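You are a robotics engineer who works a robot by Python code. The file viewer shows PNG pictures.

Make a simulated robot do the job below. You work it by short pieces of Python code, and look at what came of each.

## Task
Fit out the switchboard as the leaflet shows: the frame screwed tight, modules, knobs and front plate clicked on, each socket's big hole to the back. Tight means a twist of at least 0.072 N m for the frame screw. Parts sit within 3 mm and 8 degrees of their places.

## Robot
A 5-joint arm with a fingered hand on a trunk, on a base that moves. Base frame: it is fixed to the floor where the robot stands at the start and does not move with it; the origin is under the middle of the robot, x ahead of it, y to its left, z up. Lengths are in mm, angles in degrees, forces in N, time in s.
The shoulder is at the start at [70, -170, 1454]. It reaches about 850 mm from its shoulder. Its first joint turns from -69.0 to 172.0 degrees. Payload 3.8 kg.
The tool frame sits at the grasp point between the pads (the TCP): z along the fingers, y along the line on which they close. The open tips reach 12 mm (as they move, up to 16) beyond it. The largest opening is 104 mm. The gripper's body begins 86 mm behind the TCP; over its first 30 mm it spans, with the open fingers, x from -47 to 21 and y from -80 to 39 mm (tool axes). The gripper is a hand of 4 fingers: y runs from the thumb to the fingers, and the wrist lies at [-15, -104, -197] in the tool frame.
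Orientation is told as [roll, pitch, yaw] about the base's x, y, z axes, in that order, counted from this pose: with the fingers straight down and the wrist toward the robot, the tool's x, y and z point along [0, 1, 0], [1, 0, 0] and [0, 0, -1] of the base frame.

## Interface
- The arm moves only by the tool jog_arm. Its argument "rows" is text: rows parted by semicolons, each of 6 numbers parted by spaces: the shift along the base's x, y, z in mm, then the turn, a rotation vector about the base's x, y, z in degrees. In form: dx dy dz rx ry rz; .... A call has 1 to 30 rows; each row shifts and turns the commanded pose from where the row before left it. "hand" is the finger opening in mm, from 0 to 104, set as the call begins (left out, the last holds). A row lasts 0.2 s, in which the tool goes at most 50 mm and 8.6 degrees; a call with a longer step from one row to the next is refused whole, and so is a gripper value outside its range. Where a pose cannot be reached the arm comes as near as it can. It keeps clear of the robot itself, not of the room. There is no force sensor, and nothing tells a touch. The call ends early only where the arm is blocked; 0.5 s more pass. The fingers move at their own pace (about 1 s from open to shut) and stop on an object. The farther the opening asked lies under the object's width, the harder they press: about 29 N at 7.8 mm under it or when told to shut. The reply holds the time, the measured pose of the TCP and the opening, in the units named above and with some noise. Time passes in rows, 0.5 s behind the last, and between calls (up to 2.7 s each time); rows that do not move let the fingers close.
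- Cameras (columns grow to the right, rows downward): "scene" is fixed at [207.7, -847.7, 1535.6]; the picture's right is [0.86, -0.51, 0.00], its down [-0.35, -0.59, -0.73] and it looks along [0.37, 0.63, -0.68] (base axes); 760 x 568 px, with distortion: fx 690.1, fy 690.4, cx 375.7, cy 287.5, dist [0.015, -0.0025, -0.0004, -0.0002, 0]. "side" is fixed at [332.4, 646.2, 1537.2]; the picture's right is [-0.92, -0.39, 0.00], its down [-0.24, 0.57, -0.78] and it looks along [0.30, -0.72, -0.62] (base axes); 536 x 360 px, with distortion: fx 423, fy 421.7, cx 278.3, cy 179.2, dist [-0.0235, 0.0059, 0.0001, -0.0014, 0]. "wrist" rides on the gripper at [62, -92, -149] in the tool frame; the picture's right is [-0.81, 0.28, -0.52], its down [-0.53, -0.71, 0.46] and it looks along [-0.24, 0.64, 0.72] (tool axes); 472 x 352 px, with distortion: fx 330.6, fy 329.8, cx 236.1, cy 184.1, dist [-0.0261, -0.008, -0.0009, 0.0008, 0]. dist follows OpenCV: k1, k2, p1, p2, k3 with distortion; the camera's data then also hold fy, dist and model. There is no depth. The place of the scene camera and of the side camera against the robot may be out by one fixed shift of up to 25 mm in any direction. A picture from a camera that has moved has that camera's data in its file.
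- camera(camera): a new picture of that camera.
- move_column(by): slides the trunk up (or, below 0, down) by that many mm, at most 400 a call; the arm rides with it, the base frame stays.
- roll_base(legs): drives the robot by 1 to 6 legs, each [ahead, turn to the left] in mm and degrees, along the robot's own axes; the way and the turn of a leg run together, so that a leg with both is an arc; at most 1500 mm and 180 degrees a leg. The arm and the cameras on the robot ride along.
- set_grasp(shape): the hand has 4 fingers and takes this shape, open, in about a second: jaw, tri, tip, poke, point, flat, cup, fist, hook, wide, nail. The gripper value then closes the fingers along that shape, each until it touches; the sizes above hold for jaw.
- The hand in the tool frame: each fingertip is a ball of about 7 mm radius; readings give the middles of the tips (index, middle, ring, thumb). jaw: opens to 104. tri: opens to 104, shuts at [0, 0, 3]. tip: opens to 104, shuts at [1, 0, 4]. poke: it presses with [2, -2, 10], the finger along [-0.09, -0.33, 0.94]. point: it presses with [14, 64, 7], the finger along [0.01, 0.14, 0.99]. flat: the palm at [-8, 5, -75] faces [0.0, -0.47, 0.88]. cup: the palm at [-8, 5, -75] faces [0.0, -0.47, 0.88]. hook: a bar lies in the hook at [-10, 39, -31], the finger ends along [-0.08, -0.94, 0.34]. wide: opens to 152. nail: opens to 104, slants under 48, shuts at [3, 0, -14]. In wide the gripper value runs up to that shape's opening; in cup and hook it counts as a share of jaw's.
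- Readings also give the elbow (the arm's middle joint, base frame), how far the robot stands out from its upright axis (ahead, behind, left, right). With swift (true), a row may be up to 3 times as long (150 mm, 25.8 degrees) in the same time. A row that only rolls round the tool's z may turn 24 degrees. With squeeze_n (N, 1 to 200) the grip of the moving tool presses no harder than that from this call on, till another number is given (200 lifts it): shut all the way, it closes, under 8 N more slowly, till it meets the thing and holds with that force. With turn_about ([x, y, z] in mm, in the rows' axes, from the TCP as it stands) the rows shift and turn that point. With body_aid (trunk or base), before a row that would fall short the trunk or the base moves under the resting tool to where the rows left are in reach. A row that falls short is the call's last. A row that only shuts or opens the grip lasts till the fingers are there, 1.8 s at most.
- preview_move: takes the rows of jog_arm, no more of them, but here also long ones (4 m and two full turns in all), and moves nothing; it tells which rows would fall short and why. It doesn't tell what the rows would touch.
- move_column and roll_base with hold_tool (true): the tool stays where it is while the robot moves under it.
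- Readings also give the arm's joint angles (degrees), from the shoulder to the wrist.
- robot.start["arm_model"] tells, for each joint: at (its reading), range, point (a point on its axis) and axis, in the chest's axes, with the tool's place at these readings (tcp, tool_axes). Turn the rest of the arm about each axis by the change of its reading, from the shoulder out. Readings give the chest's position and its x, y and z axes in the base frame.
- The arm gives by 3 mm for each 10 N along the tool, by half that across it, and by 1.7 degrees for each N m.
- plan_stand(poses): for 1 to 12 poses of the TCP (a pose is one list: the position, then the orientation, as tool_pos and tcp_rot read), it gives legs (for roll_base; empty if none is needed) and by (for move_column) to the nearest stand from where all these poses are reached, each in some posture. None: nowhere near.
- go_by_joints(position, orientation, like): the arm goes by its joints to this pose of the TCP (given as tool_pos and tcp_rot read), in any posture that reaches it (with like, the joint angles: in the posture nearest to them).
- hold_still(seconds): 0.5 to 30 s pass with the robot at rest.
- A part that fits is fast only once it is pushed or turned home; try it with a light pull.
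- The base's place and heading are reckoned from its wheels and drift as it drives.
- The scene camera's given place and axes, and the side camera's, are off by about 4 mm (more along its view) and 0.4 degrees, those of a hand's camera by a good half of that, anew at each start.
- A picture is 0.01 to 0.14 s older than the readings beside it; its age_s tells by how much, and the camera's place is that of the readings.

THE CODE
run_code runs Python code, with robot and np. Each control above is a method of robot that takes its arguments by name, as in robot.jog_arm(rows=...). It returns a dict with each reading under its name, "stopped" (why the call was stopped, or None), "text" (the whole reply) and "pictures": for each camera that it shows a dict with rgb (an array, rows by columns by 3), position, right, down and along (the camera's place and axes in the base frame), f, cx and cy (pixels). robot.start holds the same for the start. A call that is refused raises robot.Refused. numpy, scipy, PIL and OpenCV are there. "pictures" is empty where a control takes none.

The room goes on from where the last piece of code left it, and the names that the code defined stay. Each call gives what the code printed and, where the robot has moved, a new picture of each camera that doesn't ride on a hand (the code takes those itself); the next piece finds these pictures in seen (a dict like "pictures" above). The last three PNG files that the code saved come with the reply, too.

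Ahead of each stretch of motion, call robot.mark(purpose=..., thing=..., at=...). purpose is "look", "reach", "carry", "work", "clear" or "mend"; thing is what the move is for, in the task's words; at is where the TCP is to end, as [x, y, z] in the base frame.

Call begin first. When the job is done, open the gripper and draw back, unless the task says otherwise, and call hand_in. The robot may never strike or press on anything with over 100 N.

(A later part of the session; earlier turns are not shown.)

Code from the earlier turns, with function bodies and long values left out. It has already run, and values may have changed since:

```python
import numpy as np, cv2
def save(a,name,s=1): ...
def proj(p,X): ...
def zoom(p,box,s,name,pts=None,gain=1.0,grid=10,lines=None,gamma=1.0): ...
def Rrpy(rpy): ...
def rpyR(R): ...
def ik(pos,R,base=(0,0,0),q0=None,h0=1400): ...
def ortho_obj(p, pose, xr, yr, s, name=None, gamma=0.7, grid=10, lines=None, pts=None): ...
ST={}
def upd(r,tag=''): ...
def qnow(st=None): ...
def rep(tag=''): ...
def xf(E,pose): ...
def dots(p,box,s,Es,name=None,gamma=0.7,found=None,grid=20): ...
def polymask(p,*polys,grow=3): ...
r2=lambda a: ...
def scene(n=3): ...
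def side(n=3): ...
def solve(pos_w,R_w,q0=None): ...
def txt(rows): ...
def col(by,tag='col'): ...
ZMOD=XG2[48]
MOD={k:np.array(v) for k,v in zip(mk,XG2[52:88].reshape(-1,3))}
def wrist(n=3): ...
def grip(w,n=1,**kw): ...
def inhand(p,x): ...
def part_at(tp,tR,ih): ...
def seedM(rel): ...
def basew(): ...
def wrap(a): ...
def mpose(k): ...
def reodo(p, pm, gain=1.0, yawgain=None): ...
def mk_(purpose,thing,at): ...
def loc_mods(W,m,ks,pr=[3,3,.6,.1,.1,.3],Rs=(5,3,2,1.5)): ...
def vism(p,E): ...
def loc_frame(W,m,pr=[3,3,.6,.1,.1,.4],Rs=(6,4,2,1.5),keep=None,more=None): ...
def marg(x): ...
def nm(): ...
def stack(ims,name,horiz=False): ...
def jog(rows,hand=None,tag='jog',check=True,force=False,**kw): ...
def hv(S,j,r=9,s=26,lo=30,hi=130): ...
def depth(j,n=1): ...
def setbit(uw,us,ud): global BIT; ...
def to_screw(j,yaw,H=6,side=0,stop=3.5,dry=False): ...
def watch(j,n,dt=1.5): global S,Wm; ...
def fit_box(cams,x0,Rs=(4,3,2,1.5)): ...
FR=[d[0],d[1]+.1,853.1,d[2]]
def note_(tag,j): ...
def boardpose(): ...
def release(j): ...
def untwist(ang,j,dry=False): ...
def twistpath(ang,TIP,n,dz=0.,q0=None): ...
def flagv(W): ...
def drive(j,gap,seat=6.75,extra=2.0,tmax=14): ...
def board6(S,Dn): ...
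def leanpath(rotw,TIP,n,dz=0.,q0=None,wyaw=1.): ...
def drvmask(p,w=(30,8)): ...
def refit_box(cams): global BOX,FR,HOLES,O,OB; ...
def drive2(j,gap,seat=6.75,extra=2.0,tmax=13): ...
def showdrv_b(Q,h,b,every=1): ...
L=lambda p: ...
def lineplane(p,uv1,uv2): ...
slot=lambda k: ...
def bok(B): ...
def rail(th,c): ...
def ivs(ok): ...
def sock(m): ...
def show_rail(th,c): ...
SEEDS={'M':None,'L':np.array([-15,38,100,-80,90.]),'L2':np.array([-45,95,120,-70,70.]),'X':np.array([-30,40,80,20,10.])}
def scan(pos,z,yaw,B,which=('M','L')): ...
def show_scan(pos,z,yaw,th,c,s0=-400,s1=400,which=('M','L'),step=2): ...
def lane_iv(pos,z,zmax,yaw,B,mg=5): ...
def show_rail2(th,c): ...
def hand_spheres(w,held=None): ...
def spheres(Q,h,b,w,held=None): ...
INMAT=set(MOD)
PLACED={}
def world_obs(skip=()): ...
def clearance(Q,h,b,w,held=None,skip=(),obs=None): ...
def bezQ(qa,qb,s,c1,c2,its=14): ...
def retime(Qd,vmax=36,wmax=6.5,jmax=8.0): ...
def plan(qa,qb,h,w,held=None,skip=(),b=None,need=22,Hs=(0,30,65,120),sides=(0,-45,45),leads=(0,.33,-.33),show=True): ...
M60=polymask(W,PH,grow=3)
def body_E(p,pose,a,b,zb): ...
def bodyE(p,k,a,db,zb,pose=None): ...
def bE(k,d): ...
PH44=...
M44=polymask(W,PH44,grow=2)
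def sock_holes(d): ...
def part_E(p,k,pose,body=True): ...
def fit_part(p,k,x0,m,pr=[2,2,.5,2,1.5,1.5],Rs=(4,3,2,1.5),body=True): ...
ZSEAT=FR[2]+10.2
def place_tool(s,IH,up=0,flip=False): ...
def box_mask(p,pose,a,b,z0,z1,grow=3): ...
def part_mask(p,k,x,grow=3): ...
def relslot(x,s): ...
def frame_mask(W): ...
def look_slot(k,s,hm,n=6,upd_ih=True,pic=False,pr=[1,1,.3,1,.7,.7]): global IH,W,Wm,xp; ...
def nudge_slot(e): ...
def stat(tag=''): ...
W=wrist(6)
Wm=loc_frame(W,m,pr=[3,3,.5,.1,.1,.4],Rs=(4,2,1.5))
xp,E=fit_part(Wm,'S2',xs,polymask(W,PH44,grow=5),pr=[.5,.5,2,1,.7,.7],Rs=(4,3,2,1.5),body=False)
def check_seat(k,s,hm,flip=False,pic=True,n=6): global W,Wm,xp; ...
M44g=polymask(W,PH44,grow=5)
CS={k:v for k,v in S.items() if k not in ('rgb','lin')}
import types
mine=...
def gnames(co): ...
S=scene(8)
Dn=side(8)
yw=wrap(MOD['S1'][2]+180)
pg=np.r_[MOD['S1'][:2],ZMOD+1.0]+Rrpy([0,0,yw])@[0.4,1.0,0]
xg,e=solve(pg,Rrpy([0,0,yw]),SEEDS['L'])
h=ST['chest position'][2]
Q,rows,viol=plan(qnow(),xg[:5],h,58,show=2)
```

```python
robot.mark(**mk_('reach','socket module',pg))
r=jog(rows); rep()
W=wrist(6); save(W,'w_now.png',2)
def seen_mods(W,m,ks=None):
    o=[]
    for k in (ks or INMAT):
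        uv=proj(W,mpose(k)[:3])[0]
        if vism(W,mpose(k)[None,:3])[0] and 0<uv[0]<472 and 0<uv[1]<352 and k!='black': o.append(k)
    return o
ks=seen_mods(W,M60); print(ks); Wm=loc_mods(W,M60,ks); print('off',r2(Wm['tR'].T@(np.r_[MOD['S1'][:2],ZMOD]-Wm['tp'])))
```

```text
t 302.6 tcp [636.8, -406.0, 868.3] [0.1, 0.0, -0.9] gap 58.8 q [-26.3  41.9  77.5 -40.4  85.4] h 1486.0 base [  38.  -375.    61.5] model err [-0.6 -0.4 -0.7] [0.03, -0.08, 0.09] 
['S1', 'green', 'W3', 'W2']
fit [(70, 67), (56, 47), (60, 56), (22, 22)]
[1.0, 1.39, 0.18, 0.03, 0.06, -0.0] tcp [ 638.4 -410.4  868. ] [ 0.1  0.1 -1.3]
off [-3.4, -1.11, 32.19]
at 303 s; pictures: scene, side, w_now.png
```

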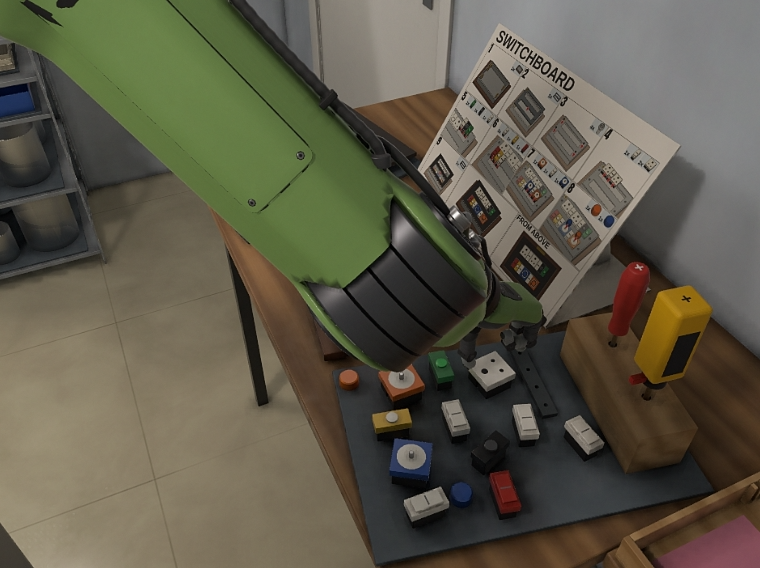

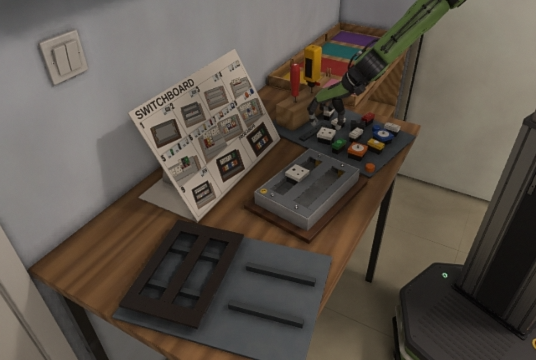

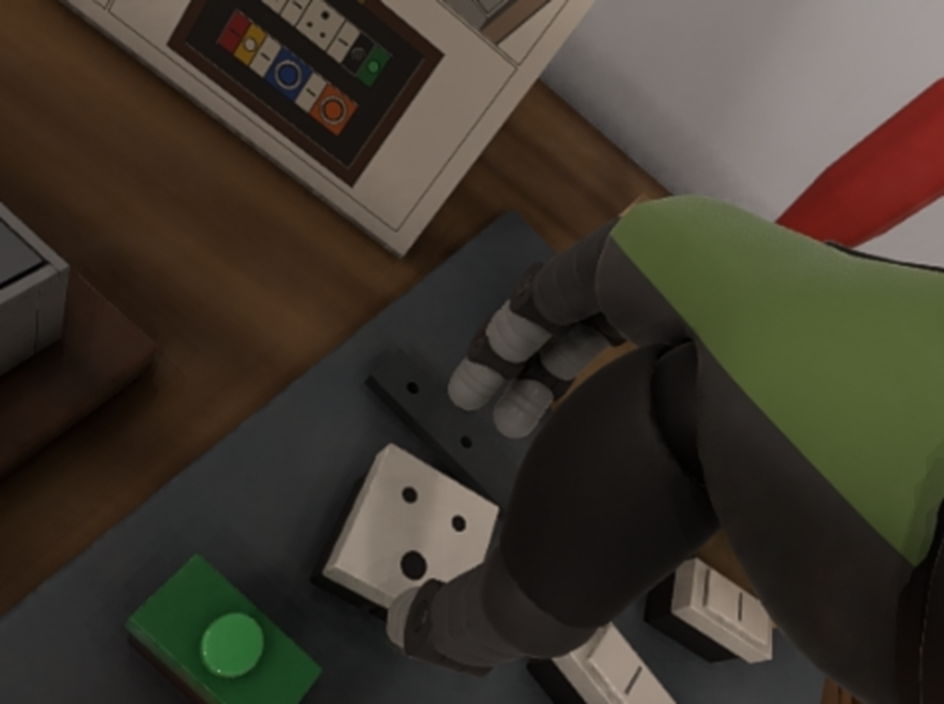

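```python
reodo(W,Wm,0.6,0.2)
col(ZMOD+1.0-Wm['tp'][2]); stat()
W=wrist(4); Wg0=loc_mods(W,M60,seen_mods(W,M60)); off=Wg0['tR'].T@(np.r_[MOD['S1'][:2],ZMOD]-Wg0['tp']); print('off',r2(off))
if off[2]>1.7 or off[2]<0: col(1.0-off[2]); stat('adjust')
grip(0,1,squeeze_n=18)
W=wrist(8); Wg=loc_mods(W,M44,[k for k in seen_mods(W,M44) if k!='S1'])
x,E=fit_part(Wg,'S1',mpose('S1'),M44,pr=[2,2,.12,2,.2,.2]); IH=inhand(Wg,x); print('in hand',r2(IH[0]))
dots(Wg,(150,170,290,320),7,[E],nm(),gamma=.5)
```

```text
t 303.7 z 838.7 rot [0.1, -0.1, -0.9] gap 58.8 tips [8.8, 35.8, 4.2] [-8.2, 35.7, 4.7] [-0.1, -36.7, 2.5] trunk 34.0
fit [(60, 55), (60, 49), (11, 11), (42, 40)]
[-0.1, 0.87, -0.82, 0.01, -0.1, 0.01] tcp [ 638.6 -410.6  837.5] [ 0.1 -0.1 -1.3]
off [-3.15, -1.38, 1.61]
grip 0 gap 38.3 tips [[9.3, 25.9, 3.9], [-8.5, 25.8, 4.1], [-25.1, -7.3, -59.9], [0.0, -27.5, 3.3]] t 305.2
fit [(60, 52), (14, 14), (48, 47)]
[-0.06, 0.96, -0.9, -0.04, -0.06, 0.01] tcp [ 638.7 -410.4  837.1] [ 0.1 -0.  -1.3]
fit [(91, 73)]
part [638.64, -413.59, 835.86, 178.29, 0.03, -0.13] d [1.52, 0.12, 0.02, -0.26, 0.03, -0.13] sd [0.08, 0.05, 0.12, 0.13, 0.12, 0.13]
in hand [-3.16, 0.04, 1.28]
at 305 s; pictures: scene, side, v105.png
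```

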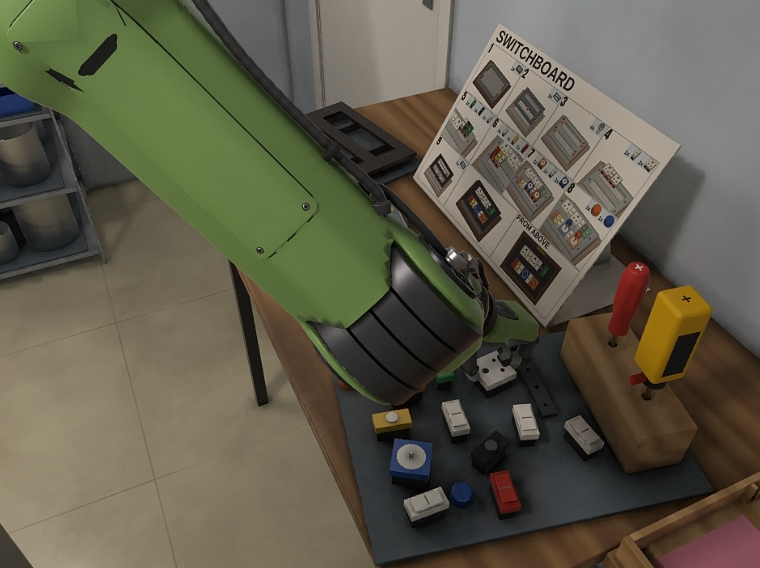

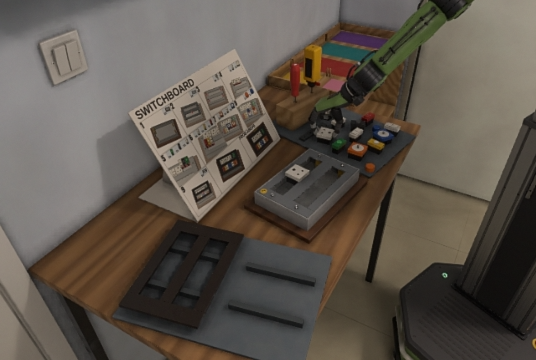

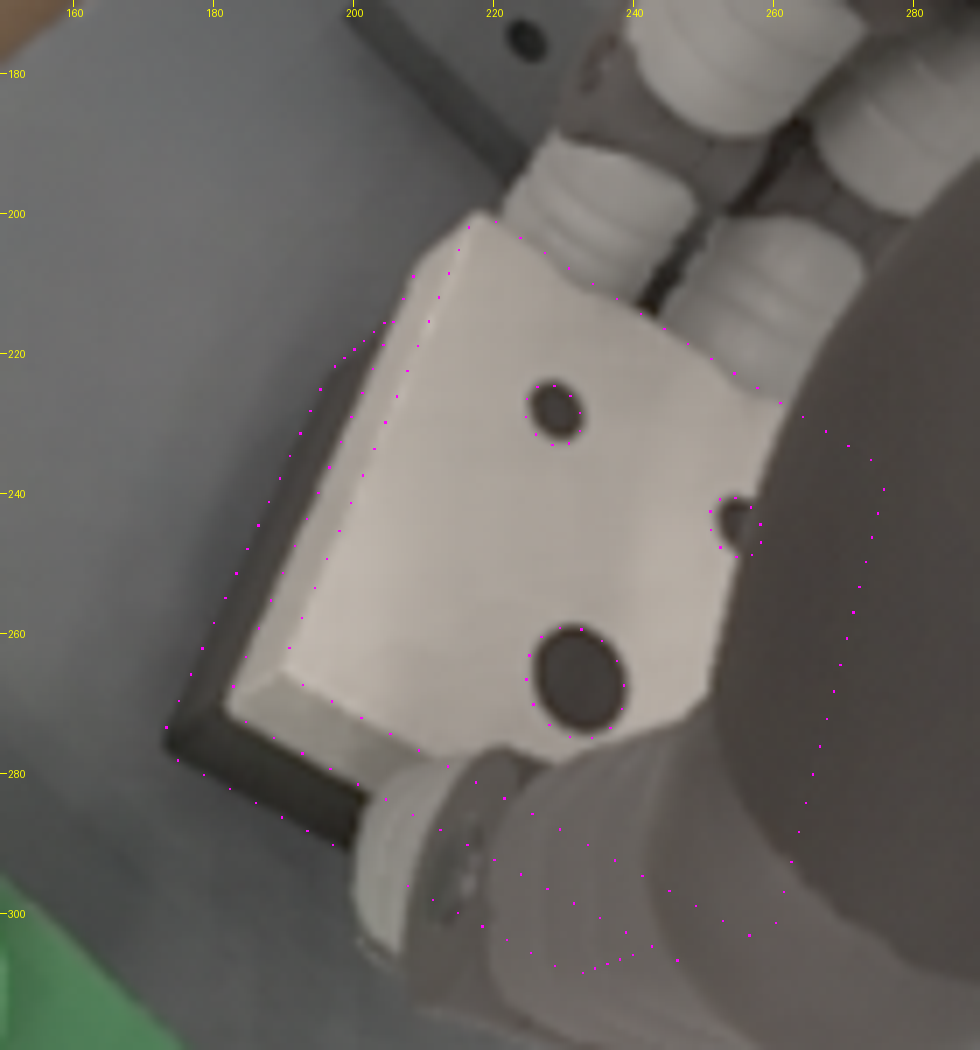

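```python
INMAT.discard('S1')
def ahead(d,b=None):
    b=(basew() if b is None else b).copy(); b[:2]+=d*np.array([np.cos(np.radians(b[2])),np.sin(np.radians(b[2]))]); return b
pt,Rt=place_tool('S2',IH); print(pt,rpyR(Rt))
for d in (70,80,90,100,110,120):
    b=ahead(d); xq,e=ik(pt,Rt,b,[-58,133,67,76,40],1120); c,who=clearance(xq[:5],xq[5]+25,b,44,None); print(d,xq,r2(e),r2(marg(xq)),c,who)
for d in (90,100,110,120):
    b=ahead(d)
    for k in ('W1','W2','W3'):
        xg,e=ik(np.r_[MOD[k][:2],837],Rrpy([0,0,MOD[k][2]]),b,seedM(MOD[k][2]-b[2]),1300); print(d,k,xg,r2(e),r2(marg(xg)),*clearance(xg[:5],xg[5],b,58,skip=(k,)))
    xq,e=ik(np.r_[slot('Wa')[:2],864],Rrpy([0,0,FR[3]]),b,SEEDS['L'],1300); print(d,'Wa',xq,r2(e),r2(marg(xq)))
```

```text
[ 651.9 -101.   864.6] [  0.1  -0.2 165.6]
70 [ -53.7  135.5   67.8   78.8   43.6 1086.9] 0.0 11.49 [24.5] [('tip', 'box')]
80 [ -56.1  134.3   69.9   74.9   41.5 1117.2] 0.01 9.92 [24.5] [('tip', 'box')]
90 [ -58.1  133.3   71.7   71.7   39.8 1141.3] 0.01 7.94 [24.5] [('tip', 'box')]
100 [ -59.8  132.3   73.3   69.    38.2 1161.7] 0.0 6.21 [24.5] [('tip', 'box')]
110 [ -61.3  131.4   74.6   66.6   36.7 1179.6] 0.0 4.66 [24.5] [('tip', 'box')]
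120 [ -62.8  130.6   75.9   64.4   35.3 1195.5] 0.0 3.23 [24.5] [('tip', 'box')]
90 W1 [ -58.8   52.8   74.7   23.9   43.4 1425.2] 0.0 7.24 [7.3] [('tip', 'black')]
90 W2 [ -54.2   55.3   58.3   33.8   53.  1412.2] 0.0 11.79 [18.] [('tip', 'black')]
90 W3 [ -61.9   67.9   42.8   63.3   46.5 1311.3] 0.0 4.1 [-5.7] [('hand', 'driver')]
90 Wa [   2.8   35.9  115.2 -109.1   77.  1244.9] 0.0 5.88
100 W1 [ -58.9   51.9   73.5   25.2   42.5 1427.8] 0.0 7.07 [7.3] [('tip', 'black')]
100 W2 [ -54.3   54.5   57.    35.1   52.2 1414.1] 0.0 11.75 [18.] [('tip', 'black')]
100 W3 [ -62.1   67.2   41.8   64.4   45.8 1311. ] 0.01 3.87 [-5.7] [('hand', 'driver')]
100 Wa [  -0.    36.2  115.5 -107.1   78.7 1258.5] 0.0 7.92
110 W1 [ -59.1   51.    72.3   26.5   41.6 1430. ] 0.0 6.9 [7.3] [('tip', 'black')]
110 W2 [ -54.3   53.7   55.6   36.5   51.4 1415.7] 0.0 11.71 [18.] [('tip', 'black')]
110 W3 [ -62.4   66.5   40.7   65.5   45.  1310.4] 0.01 3.64 [-5.7] [('hand', 'driver')]
110 Wa [  -2.7   36.4  115.8 -105.3   80.3 1270.2] 0.0 9.75
120 W1 [ -59.3   50.2   71.1   27.8   40.7 1432.1] 0.0 6.72 [7.3] [('tip', 'black')]
120 W2 [ -54.3   52.9   54.2   37.9   50.6 1417. ] 0.0 11.68 [18.] [('tip', 'black')]
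120 W3 [ -62.6   65.8   39.6   66.7   44.3 1309.4] 0.0 3.42 [-5.7] [('hand', 'driver')]
120 Wa [  -5.2   36.7  116.2 -103.6   81.8 1280.6] 0.0 11.41
at 305 s; pictures: none, as the robot has not moved
```

```python
b=ahead(100); xq,e=ik(pt,Rt,b,[-58,133,67,76,40],1120); h=ST['chest position'][2]
Q,rows,viol=plan(qnow(),xq[:5],h,44,held=(45,45,31),leads=(-.33,0),need=28,show=True)
r=robot.preview_move(rows=txt(rows)); print(r['text'][:300])
```

```text
plan (0, 0, 0, 0) viol 0.0 rows 30 maxstep 14 mm 6.2 deg 4.2 joint
   0 [ 639. -412.  839.] tilt 0 [-26.  42.  78. -40.  86.] 4 held table
   1 [ 639. -406.  848.] tilt 1 [-28.  44.  80. -38.  84.] 13 held table
   2 [ 639. -400.  857.] tilt 2 [-30.  45.  82. -36.  82.] 19 tip green
   3 [ 639. -393.  867.] tilt 2 [-32.  47.  84. -33.  81.] 17 held green
   4 [ 639. -386.  876.] tilt 3 [-33.  49.  85. -30.  79.] 18 held green
   5 [ 638. -379.  886.] tilt 4 [-35.  51.  87. -27.  77.] 23 held green
   6 [ 638. -372.  896.] tilt 5 [-37.  53.  88. -24.  75.] 30 held green
   7 [ 637. -365.  906.] tilt 5 [-38.  55.  89. -21.  73.] 39 held green
   8 [ 637. -358.  916.] tilt 6 [-40.  57.  90. -17.  72.] 48 held green
   9 [ 636. -351.  927.] tilt 7 [-41.  60.  91. -14.  70.] 55 held box
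   10 [ 635. -343.  937.] tilt 7 [-42.  63.  91. -11.  68.] 60 held box
   11 [ 634. -335.  948.] tilt 8 [-44.  66.  92.  -7.  66.] 68 held box
   12 [ 633. -328.  959.] tilt 9 [-45.  69.  92.  -3.  64.] 76 held box
   13 [ 632. -320.  969.] tilt 9 [-46.  72.  92.   0.  63.] 86 held box
   14 [ 631. -312.  980.] tilt 9 [-47.  75.  92.   4.  61.] 96 held box
   15 [ 630. -304.  991.] tilt 10 [-48.  79.  92.   8.  59.] 106 held box
   16 [ 629. -295. 1002.] tilt 10 [-49.  82.  91.  12.  58.] 116 held box
   17 [ 628. -287. 1014.] tilt 10 [-50.  86.  91.  16.  56.] 126 held box
   18 [ 626. -279. 1025.] tilt 10 [-51.  90.  90.  21.  55.] 137 held box
   19 [ 625. -271. 1037.] tilt 10 [-52.  93.  89.  25.  53.] 148 held box
   20 [ 623. -263. 1048.] tilt 9 [-52.  97.  88.  29.  52.] 159 held box
   21 [ 621. -255. 1060.] tilt 9 [-53. 101.  87.  33.  51.] 171 held box
   22 [ 619. -247. 1071.] tilt 8 [-54. 105.  86.  37.  49.] 183 held S2
   23 [ 618. -239. 1083.] tilt 8 [-54. 108.  85.  41.  48.] 192 held S2
   24 [ 616. -231. 1094.] tilt 7 [-55. 112.  84.  45.  47.] 202 held S2
   25 [ 614. -224. 1105.] tilt 6 [-56. 116.  82.  49.  45.] 212 held S2
   26 [ 612. -216. 1116.] tilt 5 [-57. 119.  81.  53.  44.] 223 held S2
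   27 [ 610. -209. 1127.] tilt 3 [-57. 123.  79.  57.  42.] 233 held S2
   28 [ 608. -202. 1137.] tilt 2 [-58. 126.  77.  61.  41.] 243 held S2
   29 [ 606. -195. 1147.] tilt 1 [-59. 129.  75.  65.  40.] 252 held S2
   30 [ 604. -189. 1157.] tilt 0 [-60. 132.  73.  69.  38.] 262 held S2
every row is in reach
fingertips at the last pose, as now bent (base frame): [[574.0, -186.0, 1152.0], [578.0, -168.0, 1152.0], [614.0, -161.0, 1216.0], [628.0, -190.0, 1153.0]]
at 305 s; pictures: scene, side
```

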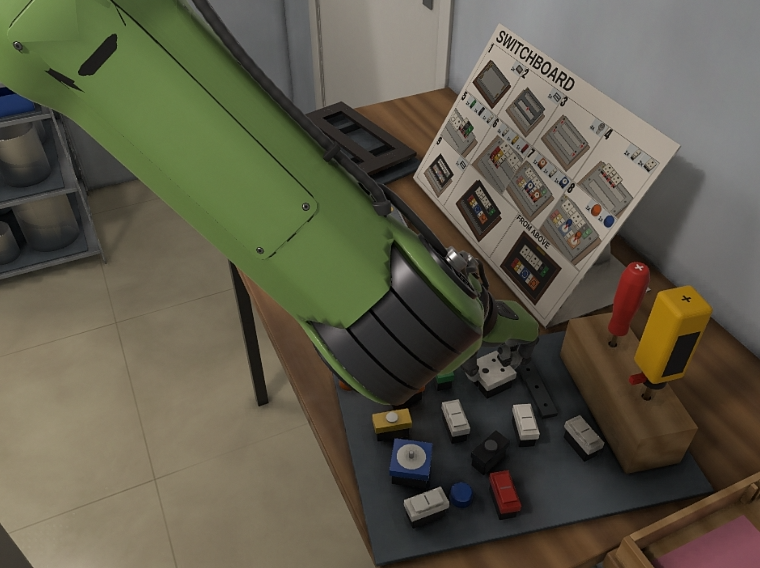

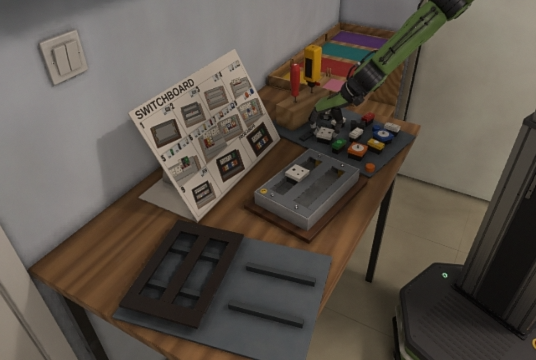

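```python
retime.__defaults__=(38,7.8,8.5)
Q,rows,viol=plan(qnow(),xq[:5],h,44,held=(45,45,31),leads=(-.33,0),sides=(0,),need=28,show=False)
robot.mark(**mk_('carry','socket module',pt))
r=jog(rows); rep()
r=upd(robot.roll_base(legs=[[100,0]]),'base'); rep()
W=wrist(4); print('tcp',W['tp'],rpyR(W['tR']),'want',pt)
c,who=clearance(np.tile(qnow(),(6,1)),ST['chest position'][2]-np.linspace(0,W['tp'][2]-pt[2]-30,6),basew(),44,(45,45,31)); print(c,who)
save(W,'w_now.png',2)
```

```text
plan (0, 0, 0, 0) viol 0.0 rows 27 maxstep 17 mm 7.6 deg 5.2 joint
 t 311.0 tcp [601.1, -181.8, 1154.8] [0.4, 0.1, 165.9] gap 36.7 q [-60.  132.6  73.6  68.3  38.5] h 1454.9 base [  37.2 -375.3   61.5] model err [ 1.6  0.4 -0.4] [0.01, 0.12, 0.05] 
 t 312.8 tcp [648.5, -96.6, 1155.1] [0.3, 0.2, 165.8] gap 36.7 q [-60.  132.5  73.6  68.3  38.5] h 1456.0 base [  84.2 -287.    61.6] model err [ 1.9 -2.8 -1.3] [-0.01, -0.04, 0.03] 
tcp [ 650.8 -101.6 1154.9] [  0.3   0.2 165.4] want [ 651.9 -101.   864.6]
[252.9 210.1 158.5 107.4  57.7  10.6] [('held', 'leaflet'), ('held', 'S2'), ('held', 'S2'), ('held', 'S2'), ('held', 'S2'), ('held', 'box')]
at 313 s; pictures: scene, side, w_now.png
```

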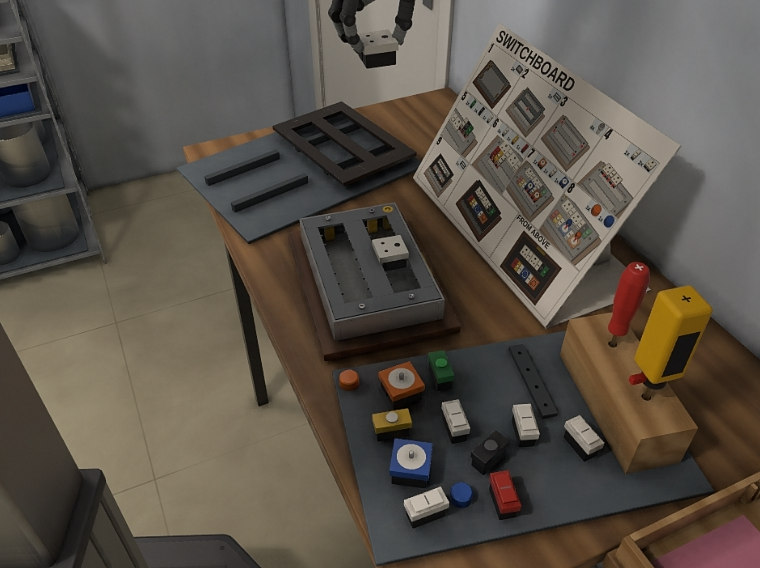

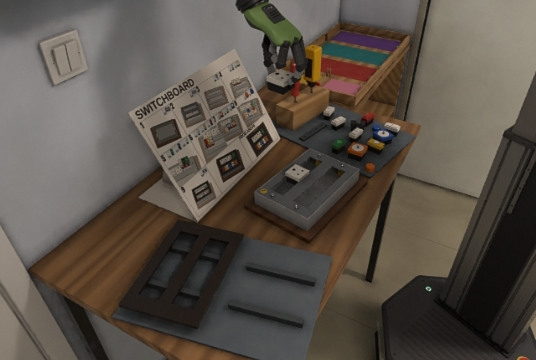

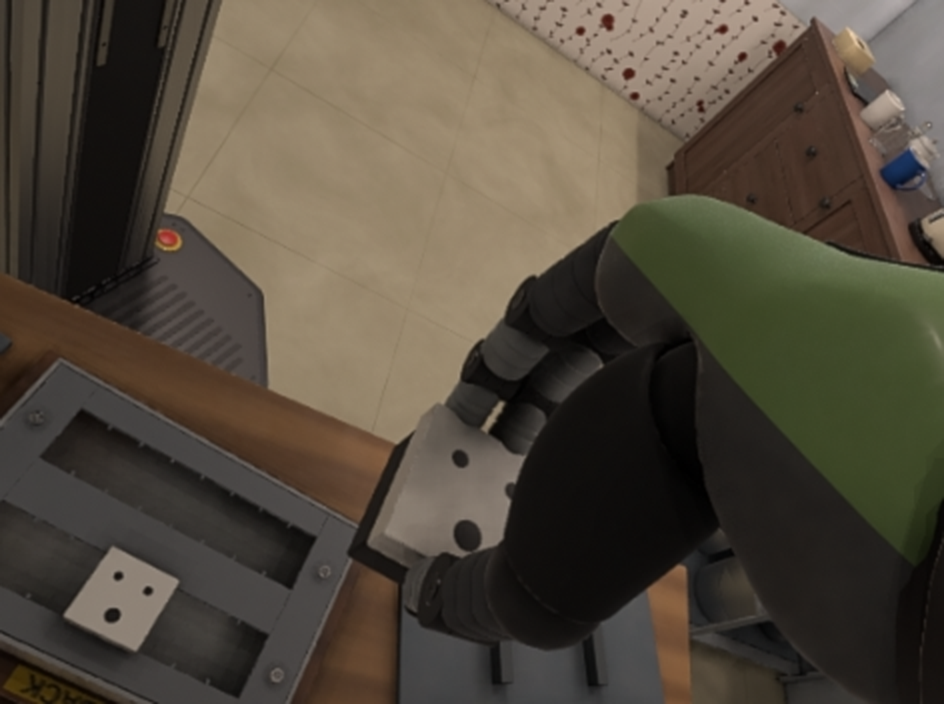

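```python
W=wrist(10); x0=part_at(W['tp'],W['tR'],IH)
x,E=fit_part(W,'S1',x0,M44,pr=[2,2,1.5,2,2,2],Rs=(5,3,2,1.5)); IH2=inhand(W,x); print(r2(IH2[0]),r2(IH[0])); stat()
Wm=loc_frame(W,M44|part_mask(W,'S1',x)|frame_mask(W),pr=[6,6,.5,.1,.1,.5],Rs=(6,4,2,1.5))
S=scene(8)
stack([dots(W,(150,170,290,320),6,[E],None,gamma=.45),zoom(S,(320,0,430,80),8,None,gamma=.6)],nm(),True)
```

```text
fit [(88, 73)]
part [652.04, -98.34, 1154.74, -14.9, -1.05, -1.18] d [0.5, 0.25, 1.13, 0.14, -0.88, -0.82] sd [0.15, 0.16, 0.35, 0.13, 0.16, 0.19]
[-3.52, -0.39, 0.15] [-3.16, 0.04, 1.28]
 t 312.8 z 1155.1 rot [0.3, 0.2, 165.8] gap 36.7 tips [8.0, 26.2, 3.5] [-8.5, 25.8, 4.1] [0.0, -27.5, 3.3] trunk 32.0
fit [(167, 87), (142, 142), (0, 0)]
[0.99, 2.25, 0.49, -0.02, 0.04, 0.04] tcp [ 651.8  -99.4 1155.4] [  0.3   0.2 165.4]
at 313 s; pictures: v106.png
```

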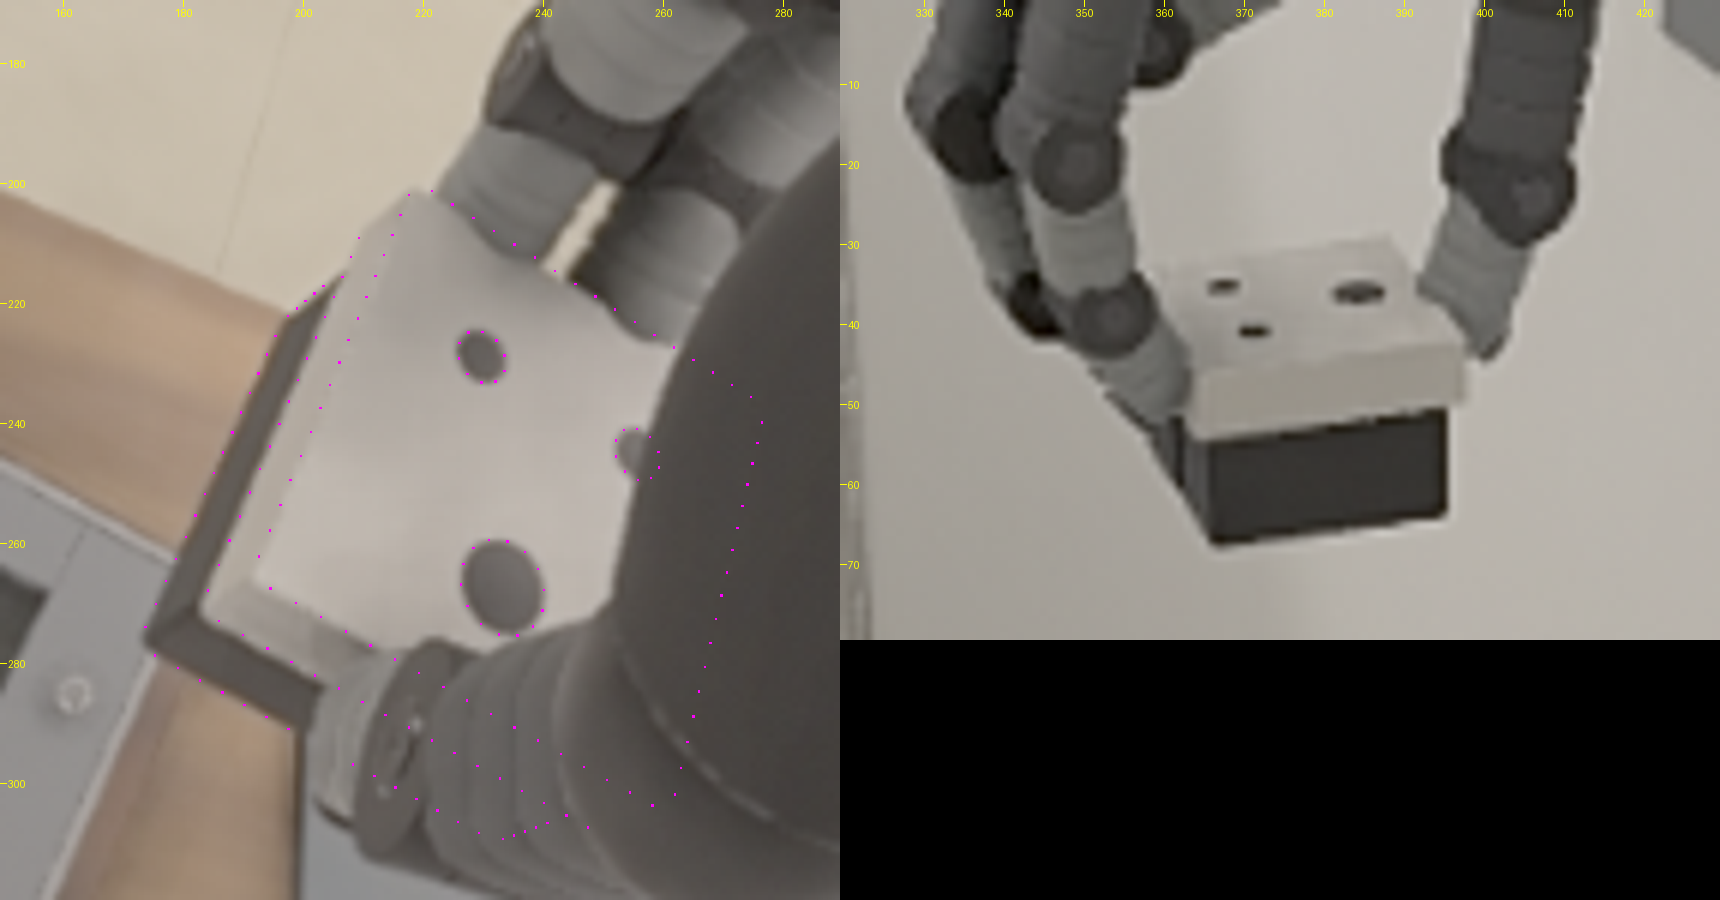

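```python
IH=IH2; reodo(W,Wm,0.7,0.2)
col(FR[2]+29.3+IH[0][2]+10.5-Wm['tp'][2]); rep()
e=look_slot('S1','S2',M44,n=8,pr=[1,1,.6,1,1,1]); print(r2(IH[0]))
dots(Wm,(0,60,300,352),4,[np.vstack(Wm['E']),xf(part_E(Wm,'S1',xp),xp)],nm(),gamma=.55)
```

```text
t 316.3 tcp [647.6, -94.5, 893.2] [0.3, 0.2, 165.8] gap 36.7 q [-60.  132.5  73.7  68.1  38.5] h 1193.6 base [  86.  -287.4   61.6] model err [-0.7 -0.2 -0.1] [0.0, 0.04, 0.07] 
fit [(118, 96), (110, 109), (14, 7)]
[0.26, -1.02, 0.85, 0.11, -0.02, -0.05] tcp [651.4 -99.7 894. ] [  0.2   0.3 165.3]
fit [(88, 77)]
part [652.75, -96.46, 893.97, -14.72, -0.94, -0.96] d [0.07, -0.08, 0.15, 0.21, -0.0, 0.28] sd [0.13, 0.13, 0.29, 0.14, 0.16, 0.18]
bottom in slot axes [0.19, 0.94, 11.58] top [-0.3, 1.42, 40.87] yaw 0.05 lean toward a,b [-0.96, 0.93]
[-3.47, -0.48, 0.0]
at 316 s; pictures: scene, side, v107.png
```

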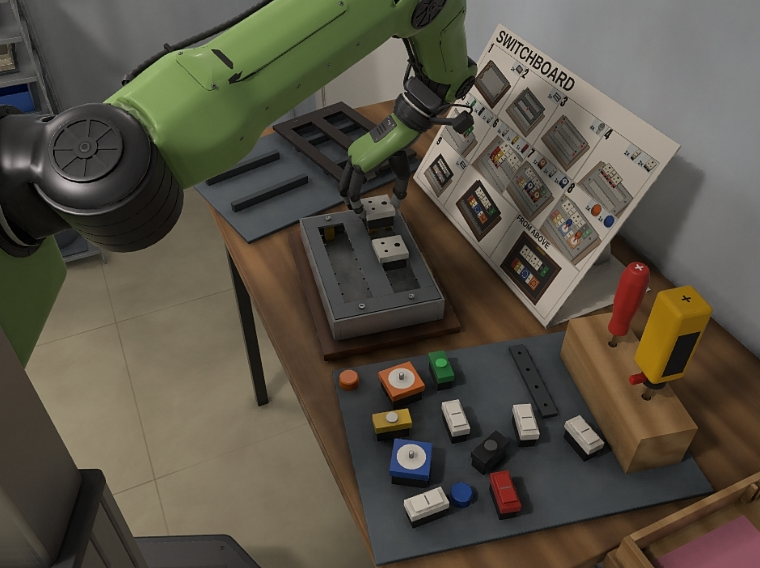

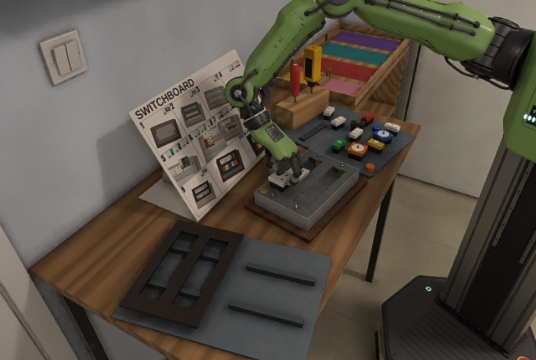

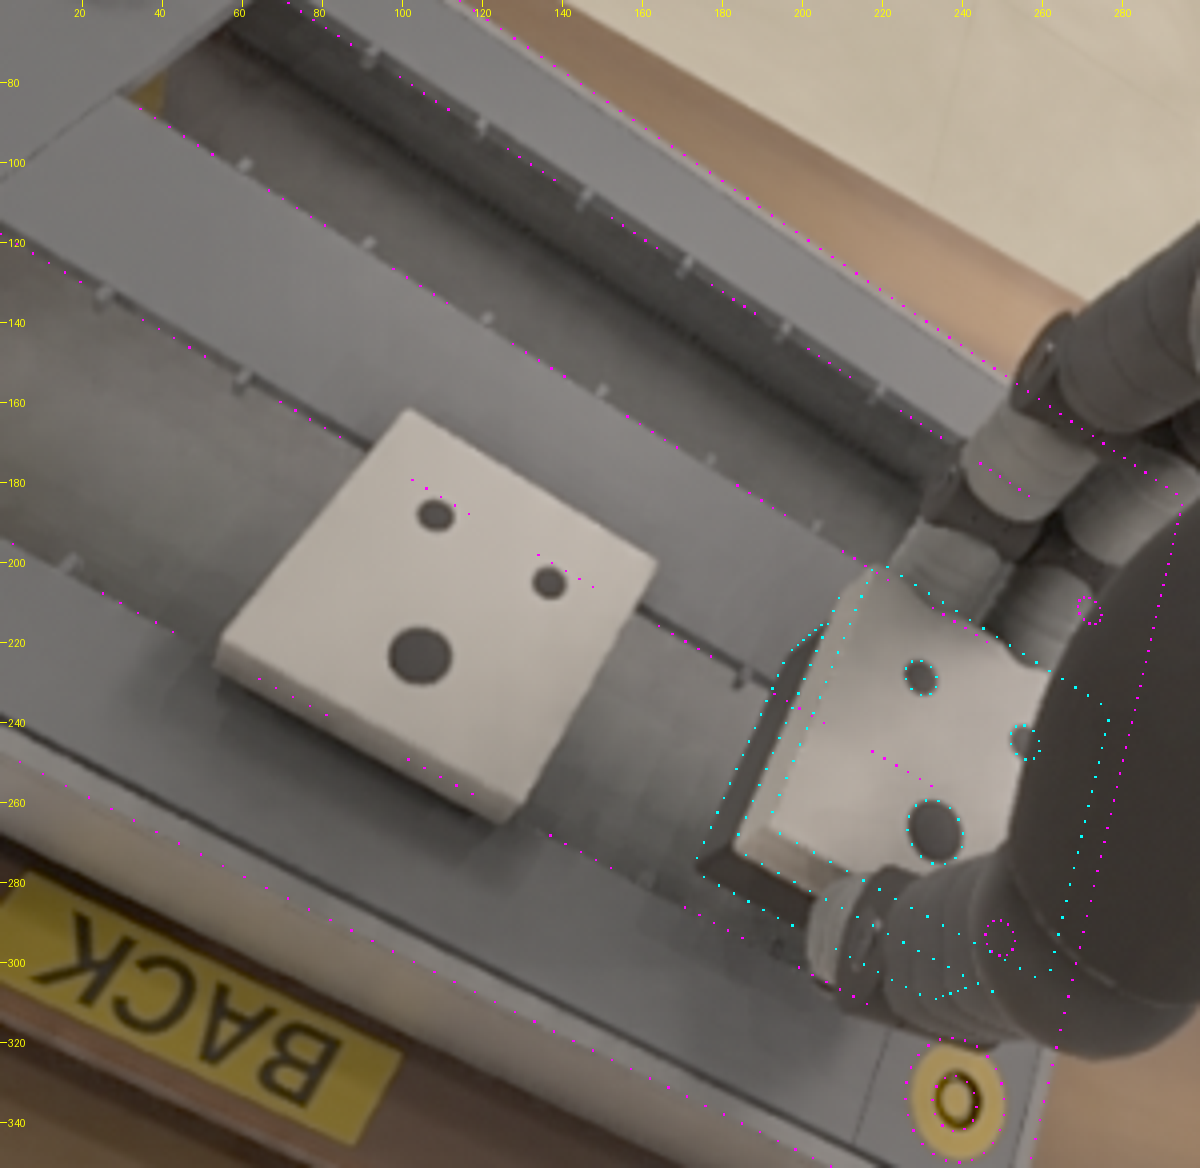

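```python
xs=np.r_[slot('S1')[:2],ZSEAT,FR[3]]
x2,E2=fit_part(Wm,'S2',xs,M44,pr=[1,1,1.5,1,.7,.7],Rs=(3,2,1.5),body=False); relslot(x2,'S1')
stack([ortho_obj(Wm,FR,(-62,62),(-95,60),8,gamma=.6,lines=[[(-60,b),(60,b)] for b in (-67.5,-45,45)])],nm(),True)
```

```text
fit [(136, 111)]
part [635.59, -163.05, 864.11, -15.23, -0.18, -0.42] d [0.13, 0.12, 0.81, -0.45, -0.18, -0.42] sd [0.09, 0.03, 0.2, 0.12, 0.31, 0.2]
bottom in slot axes [0.31, 0.06, -18.29] top [0.09, 0.15, 11.01] yaw -0.45 lean toward a,b [-0.42, 0.18]
at 316 s; pictures: v108.png
```

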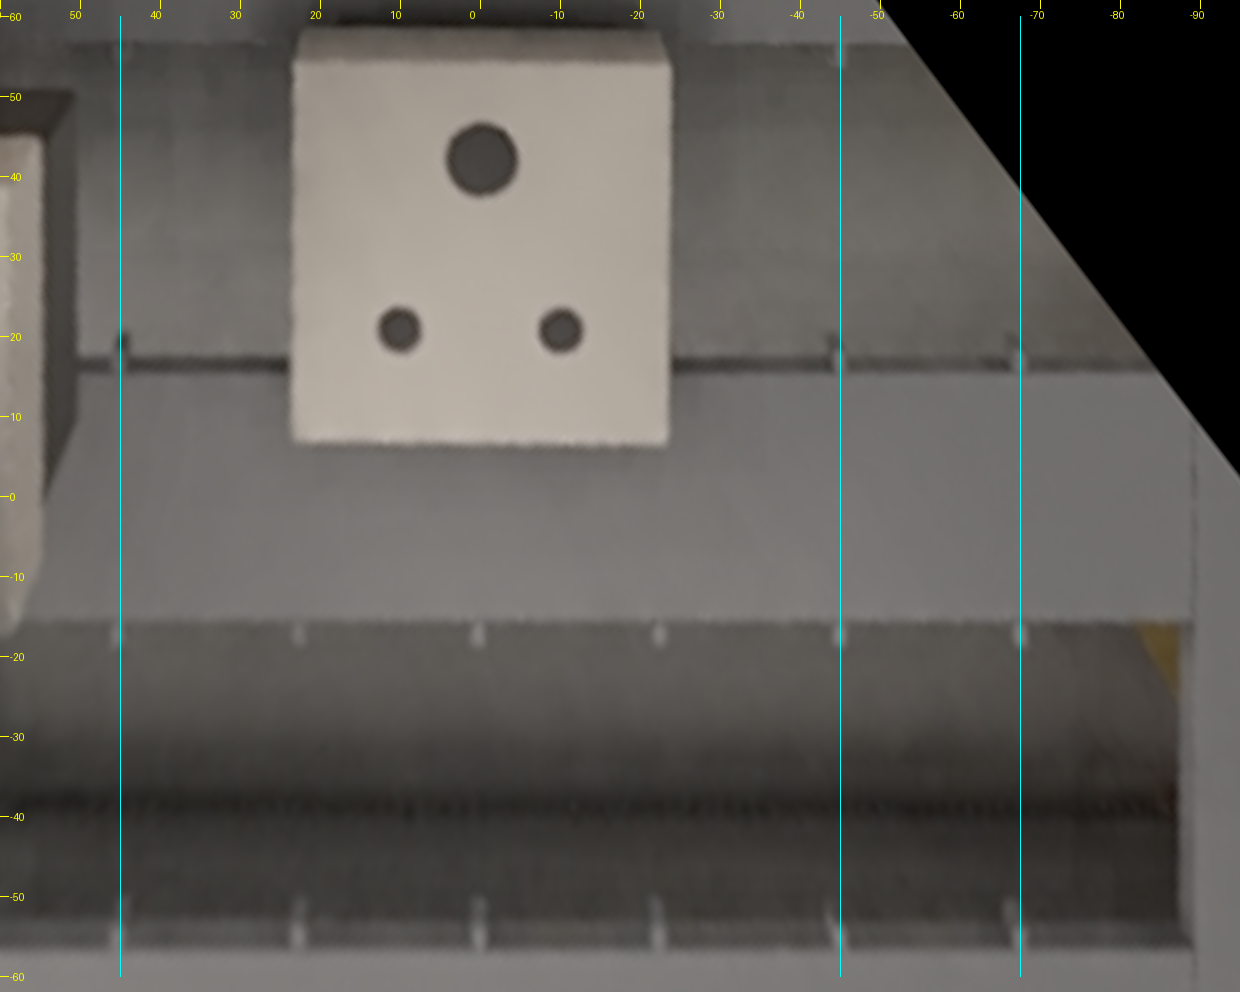

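```python
ZSEAT=FR[2]+11.0
reodo(W,Wm,0.5,0.2)
e=relslot(xp,'S2'); e[0]-=0.15; e[1]+=0.1; dz=nudge_slot(e); col(2.2-e[2]-dz); stat()
e=look_slot('S1','S2',M44,n=8,pr=[1,1,.4,1,.7,.7],pic=True); print(r2(IH[0]))
```

```text
bottom in slot axes [0.19, 0.94, 11.58] top [-0.3, 1.42, 40.87] yaw 0.05 lean toward a,b [-0.96, 0.93]
nudge [-0.3, -1.0, 0.0] [[-0.22, -0.98, -0.45, -0.03, 0.16, -0.07]] dz -0.45
 t 317.6 z 882.2 rot [0.2, 0.3, 165.7] gap 36.9 tips [8.0, 26.2, 3.5] [-9.1, 25.6, 4.4] [0.0, -27.5, 3.3] trunk 303.0
fit [(118, 98), (114, 114), (13, 6)]
[-0.63, -1.38, 1.84, 0.1, 0.07, -0.06] tcp [ 651.4 -101.1  884.3] [  0.1   0.2 165.3]
fit [(84, 73)]
part [652.76, -98.45, 884.43, -15.42, -0.43, -0.82] d [0.05, -0.56, 0.1, -0.65, 0.45, 0.06] sd [0.12, 0.12, 0.25, 0.14, 0.16, 0.2]
bottom in slot axes [0.63, -0.72, 2.03] top [0.22, -0.5, 31.33] yaw -0.64 lean toward a,b [-0.81, 0.43]
[-2.94, -0.66, -0.1]
at 318 s; pictures: scene, side, v109.png
```

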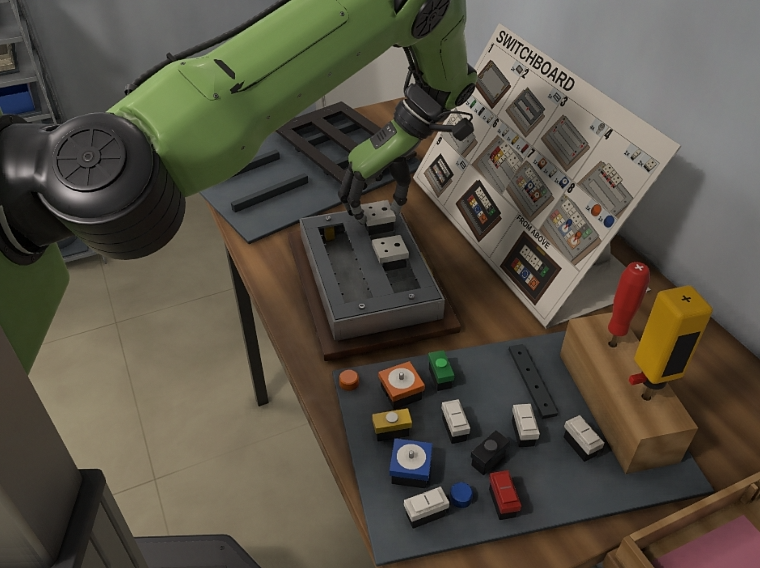

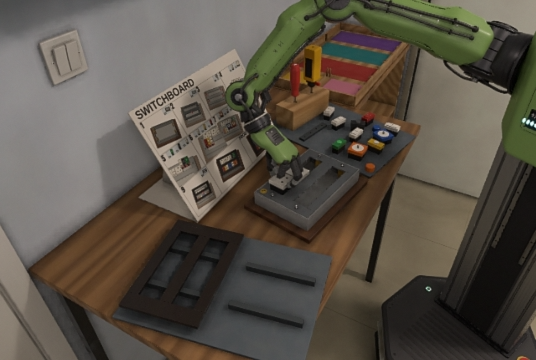

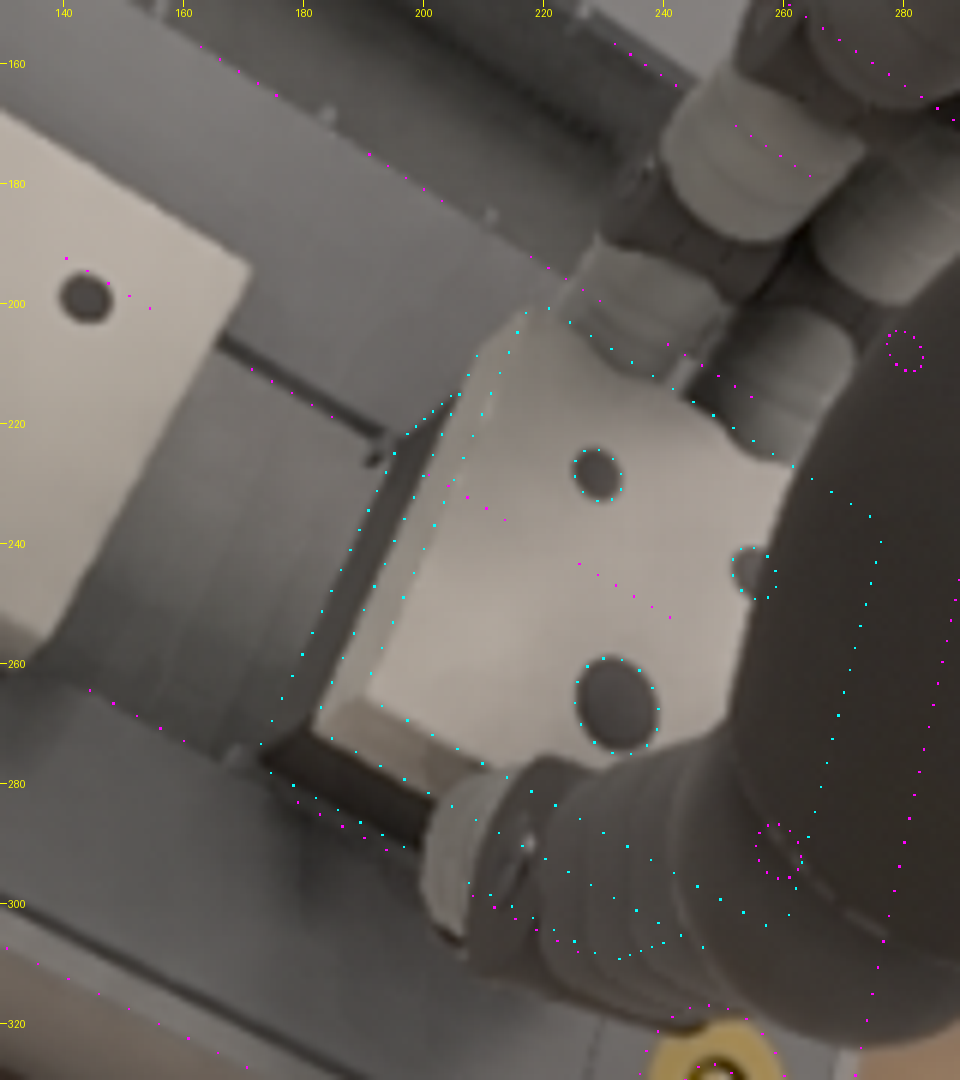

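```python
dz=nudge_slot(e*[.9,.9,1]); stat()
e=look_slot('S1','S2',M44,n=8,pr=[1,1,.4,1,.7,.7],pic=False); print(r2(IH[0]))
def insert(k,s,hm):
    global e
    col(-(e[2]+4.0)); stat('in'); e=look_slot(k,s,hm,n=4,upd_ih=False,pr=[1,1,.8,1.5,1.5,1.5])
    return e[2]<-2.5
if max(abs(e[0]),abs(e[1]))<0.5: print(insert('S1','S2',M44))
```

```text
nudge [-0.38, 0.77, 0.0] [[-0.42, 0.77, 0.34, -0.0, -0.06, 0.09]] dz 0.34
 t 317.9 z 881.8 rot [0.2, 0.1, 165.7] gap 36.9 tips [8.0, 26.2, 3.5] [-9.1, 25.6, 4.4] [0.0, -27.5, 3.3] trunk 303.0
fit [(118, 98), (113, 112), (14, 7)]
[-0.58, -1.31, 1.66, 0.04, -0.0, -0.03] tcp [ 650.8 -100.7  883.8] [  0.2   0.2 165.3]
fit [(87, 73)]
part [652.23, -98.05, 883.98, -15.42, -0.42, -0.77] d [0.01, -0.04, 0.06, -0.03, 0.06, 0.02] sd [0.12, 0.11, 0.25, 0.14, 0.16, 0.18]
bottom in slot axes [-0.01, -0.47, 1.58] top [-0.4, -0.26, 30.88] yaw -0.64 lean toward a,b [-0.77, 0.43]
[-2.9, -0.68, -0.16]
in t 318.6 z 877.8 rot [0.1, 0.2, 165.7] gap 36.9 tips [7.8, 25.2, 3.9] [-8.5, 24.5, 4.1] [0.0, -27.5, 3.3] trunk 309.0
fit [(118, 97), (115, 111), (14, 6)]
[-0.42, -1.35, 0.59, 0.08, -0.08, -0.12] tcp [ 651.1 -100.3  878.7] [  0.1   0.3 165.2]
fit [(62, 54)]
part [653.11, -97.92, 879.27, -14.83, -0.77, -0.79] d [0.57, -0.23, 0.36, 0.64, -0.43, 0.07] sd [0.2, 0.18, 0.38, 0.2, 0.41, 0.41]
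bottom in slot axes [0.82, -0.29, -3.13] top [0.42, 0.1, 26.17] yaw -0.06 lean toward a,b [-0.79, 0.77]
True
at 319 s; pictures: scene, side
```

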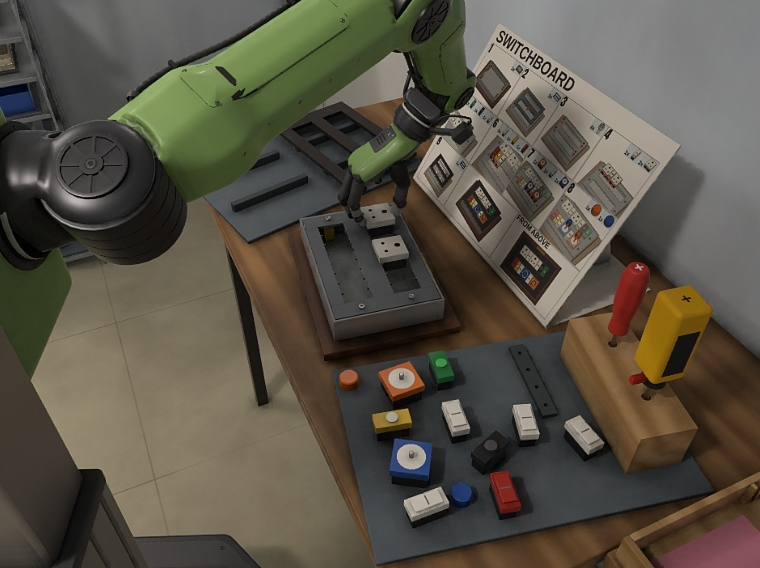

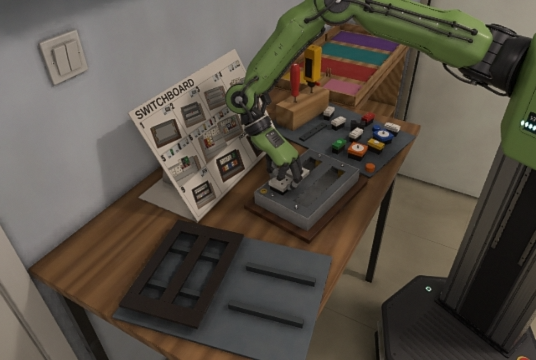

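```python
robot.mark(**mk_('work','socket module',Wm['tp']-[0,0,15]))
z1=Wm['tp'][2]; dd=xp[2]-ZSEAT+4.8
col(-dd); stat('press'); top=check_seat('S1','S2',M44g); print('top',top,'compression',dd-(z1-Wm['tp'][2]))
```

```text
press t 319.5 z 864.5 rot [0.2, 0.4, 165.9] gap 35.4 tips [7.5, 21.7, 3.3] [-9.0, 22.2, 2.7] [0.5, -27.5, 2.0] trunk 329.0
fit [(105, 88), (96, 96), (12, 3)]
[-0.54, -1.35, 1.19, 0.02, -0.08, 0.01] tcp [651.3 -97.  865.9] [  0.2   0.6 165.5]
fit [(68, 62)]
part [652.55, -97.9, 866.68, -14.35, -0.57, -0.97] d [-0.12, 0.01, 2.58, 0.43, -0.57, -0.97] sd [0.17, 0.14, 0.33, 0.17, 0.33, 0.35]
bottom in slot axes [0.37, -0.31, -15.72] top [-0.12, -0.02, 13.58] yaw 0.43 lean toward a,b [-0.97, 0.56]
top 13.577864413194106 compression 7.115828629509611
at 320 s; pictures: scene, side, v110.png
```

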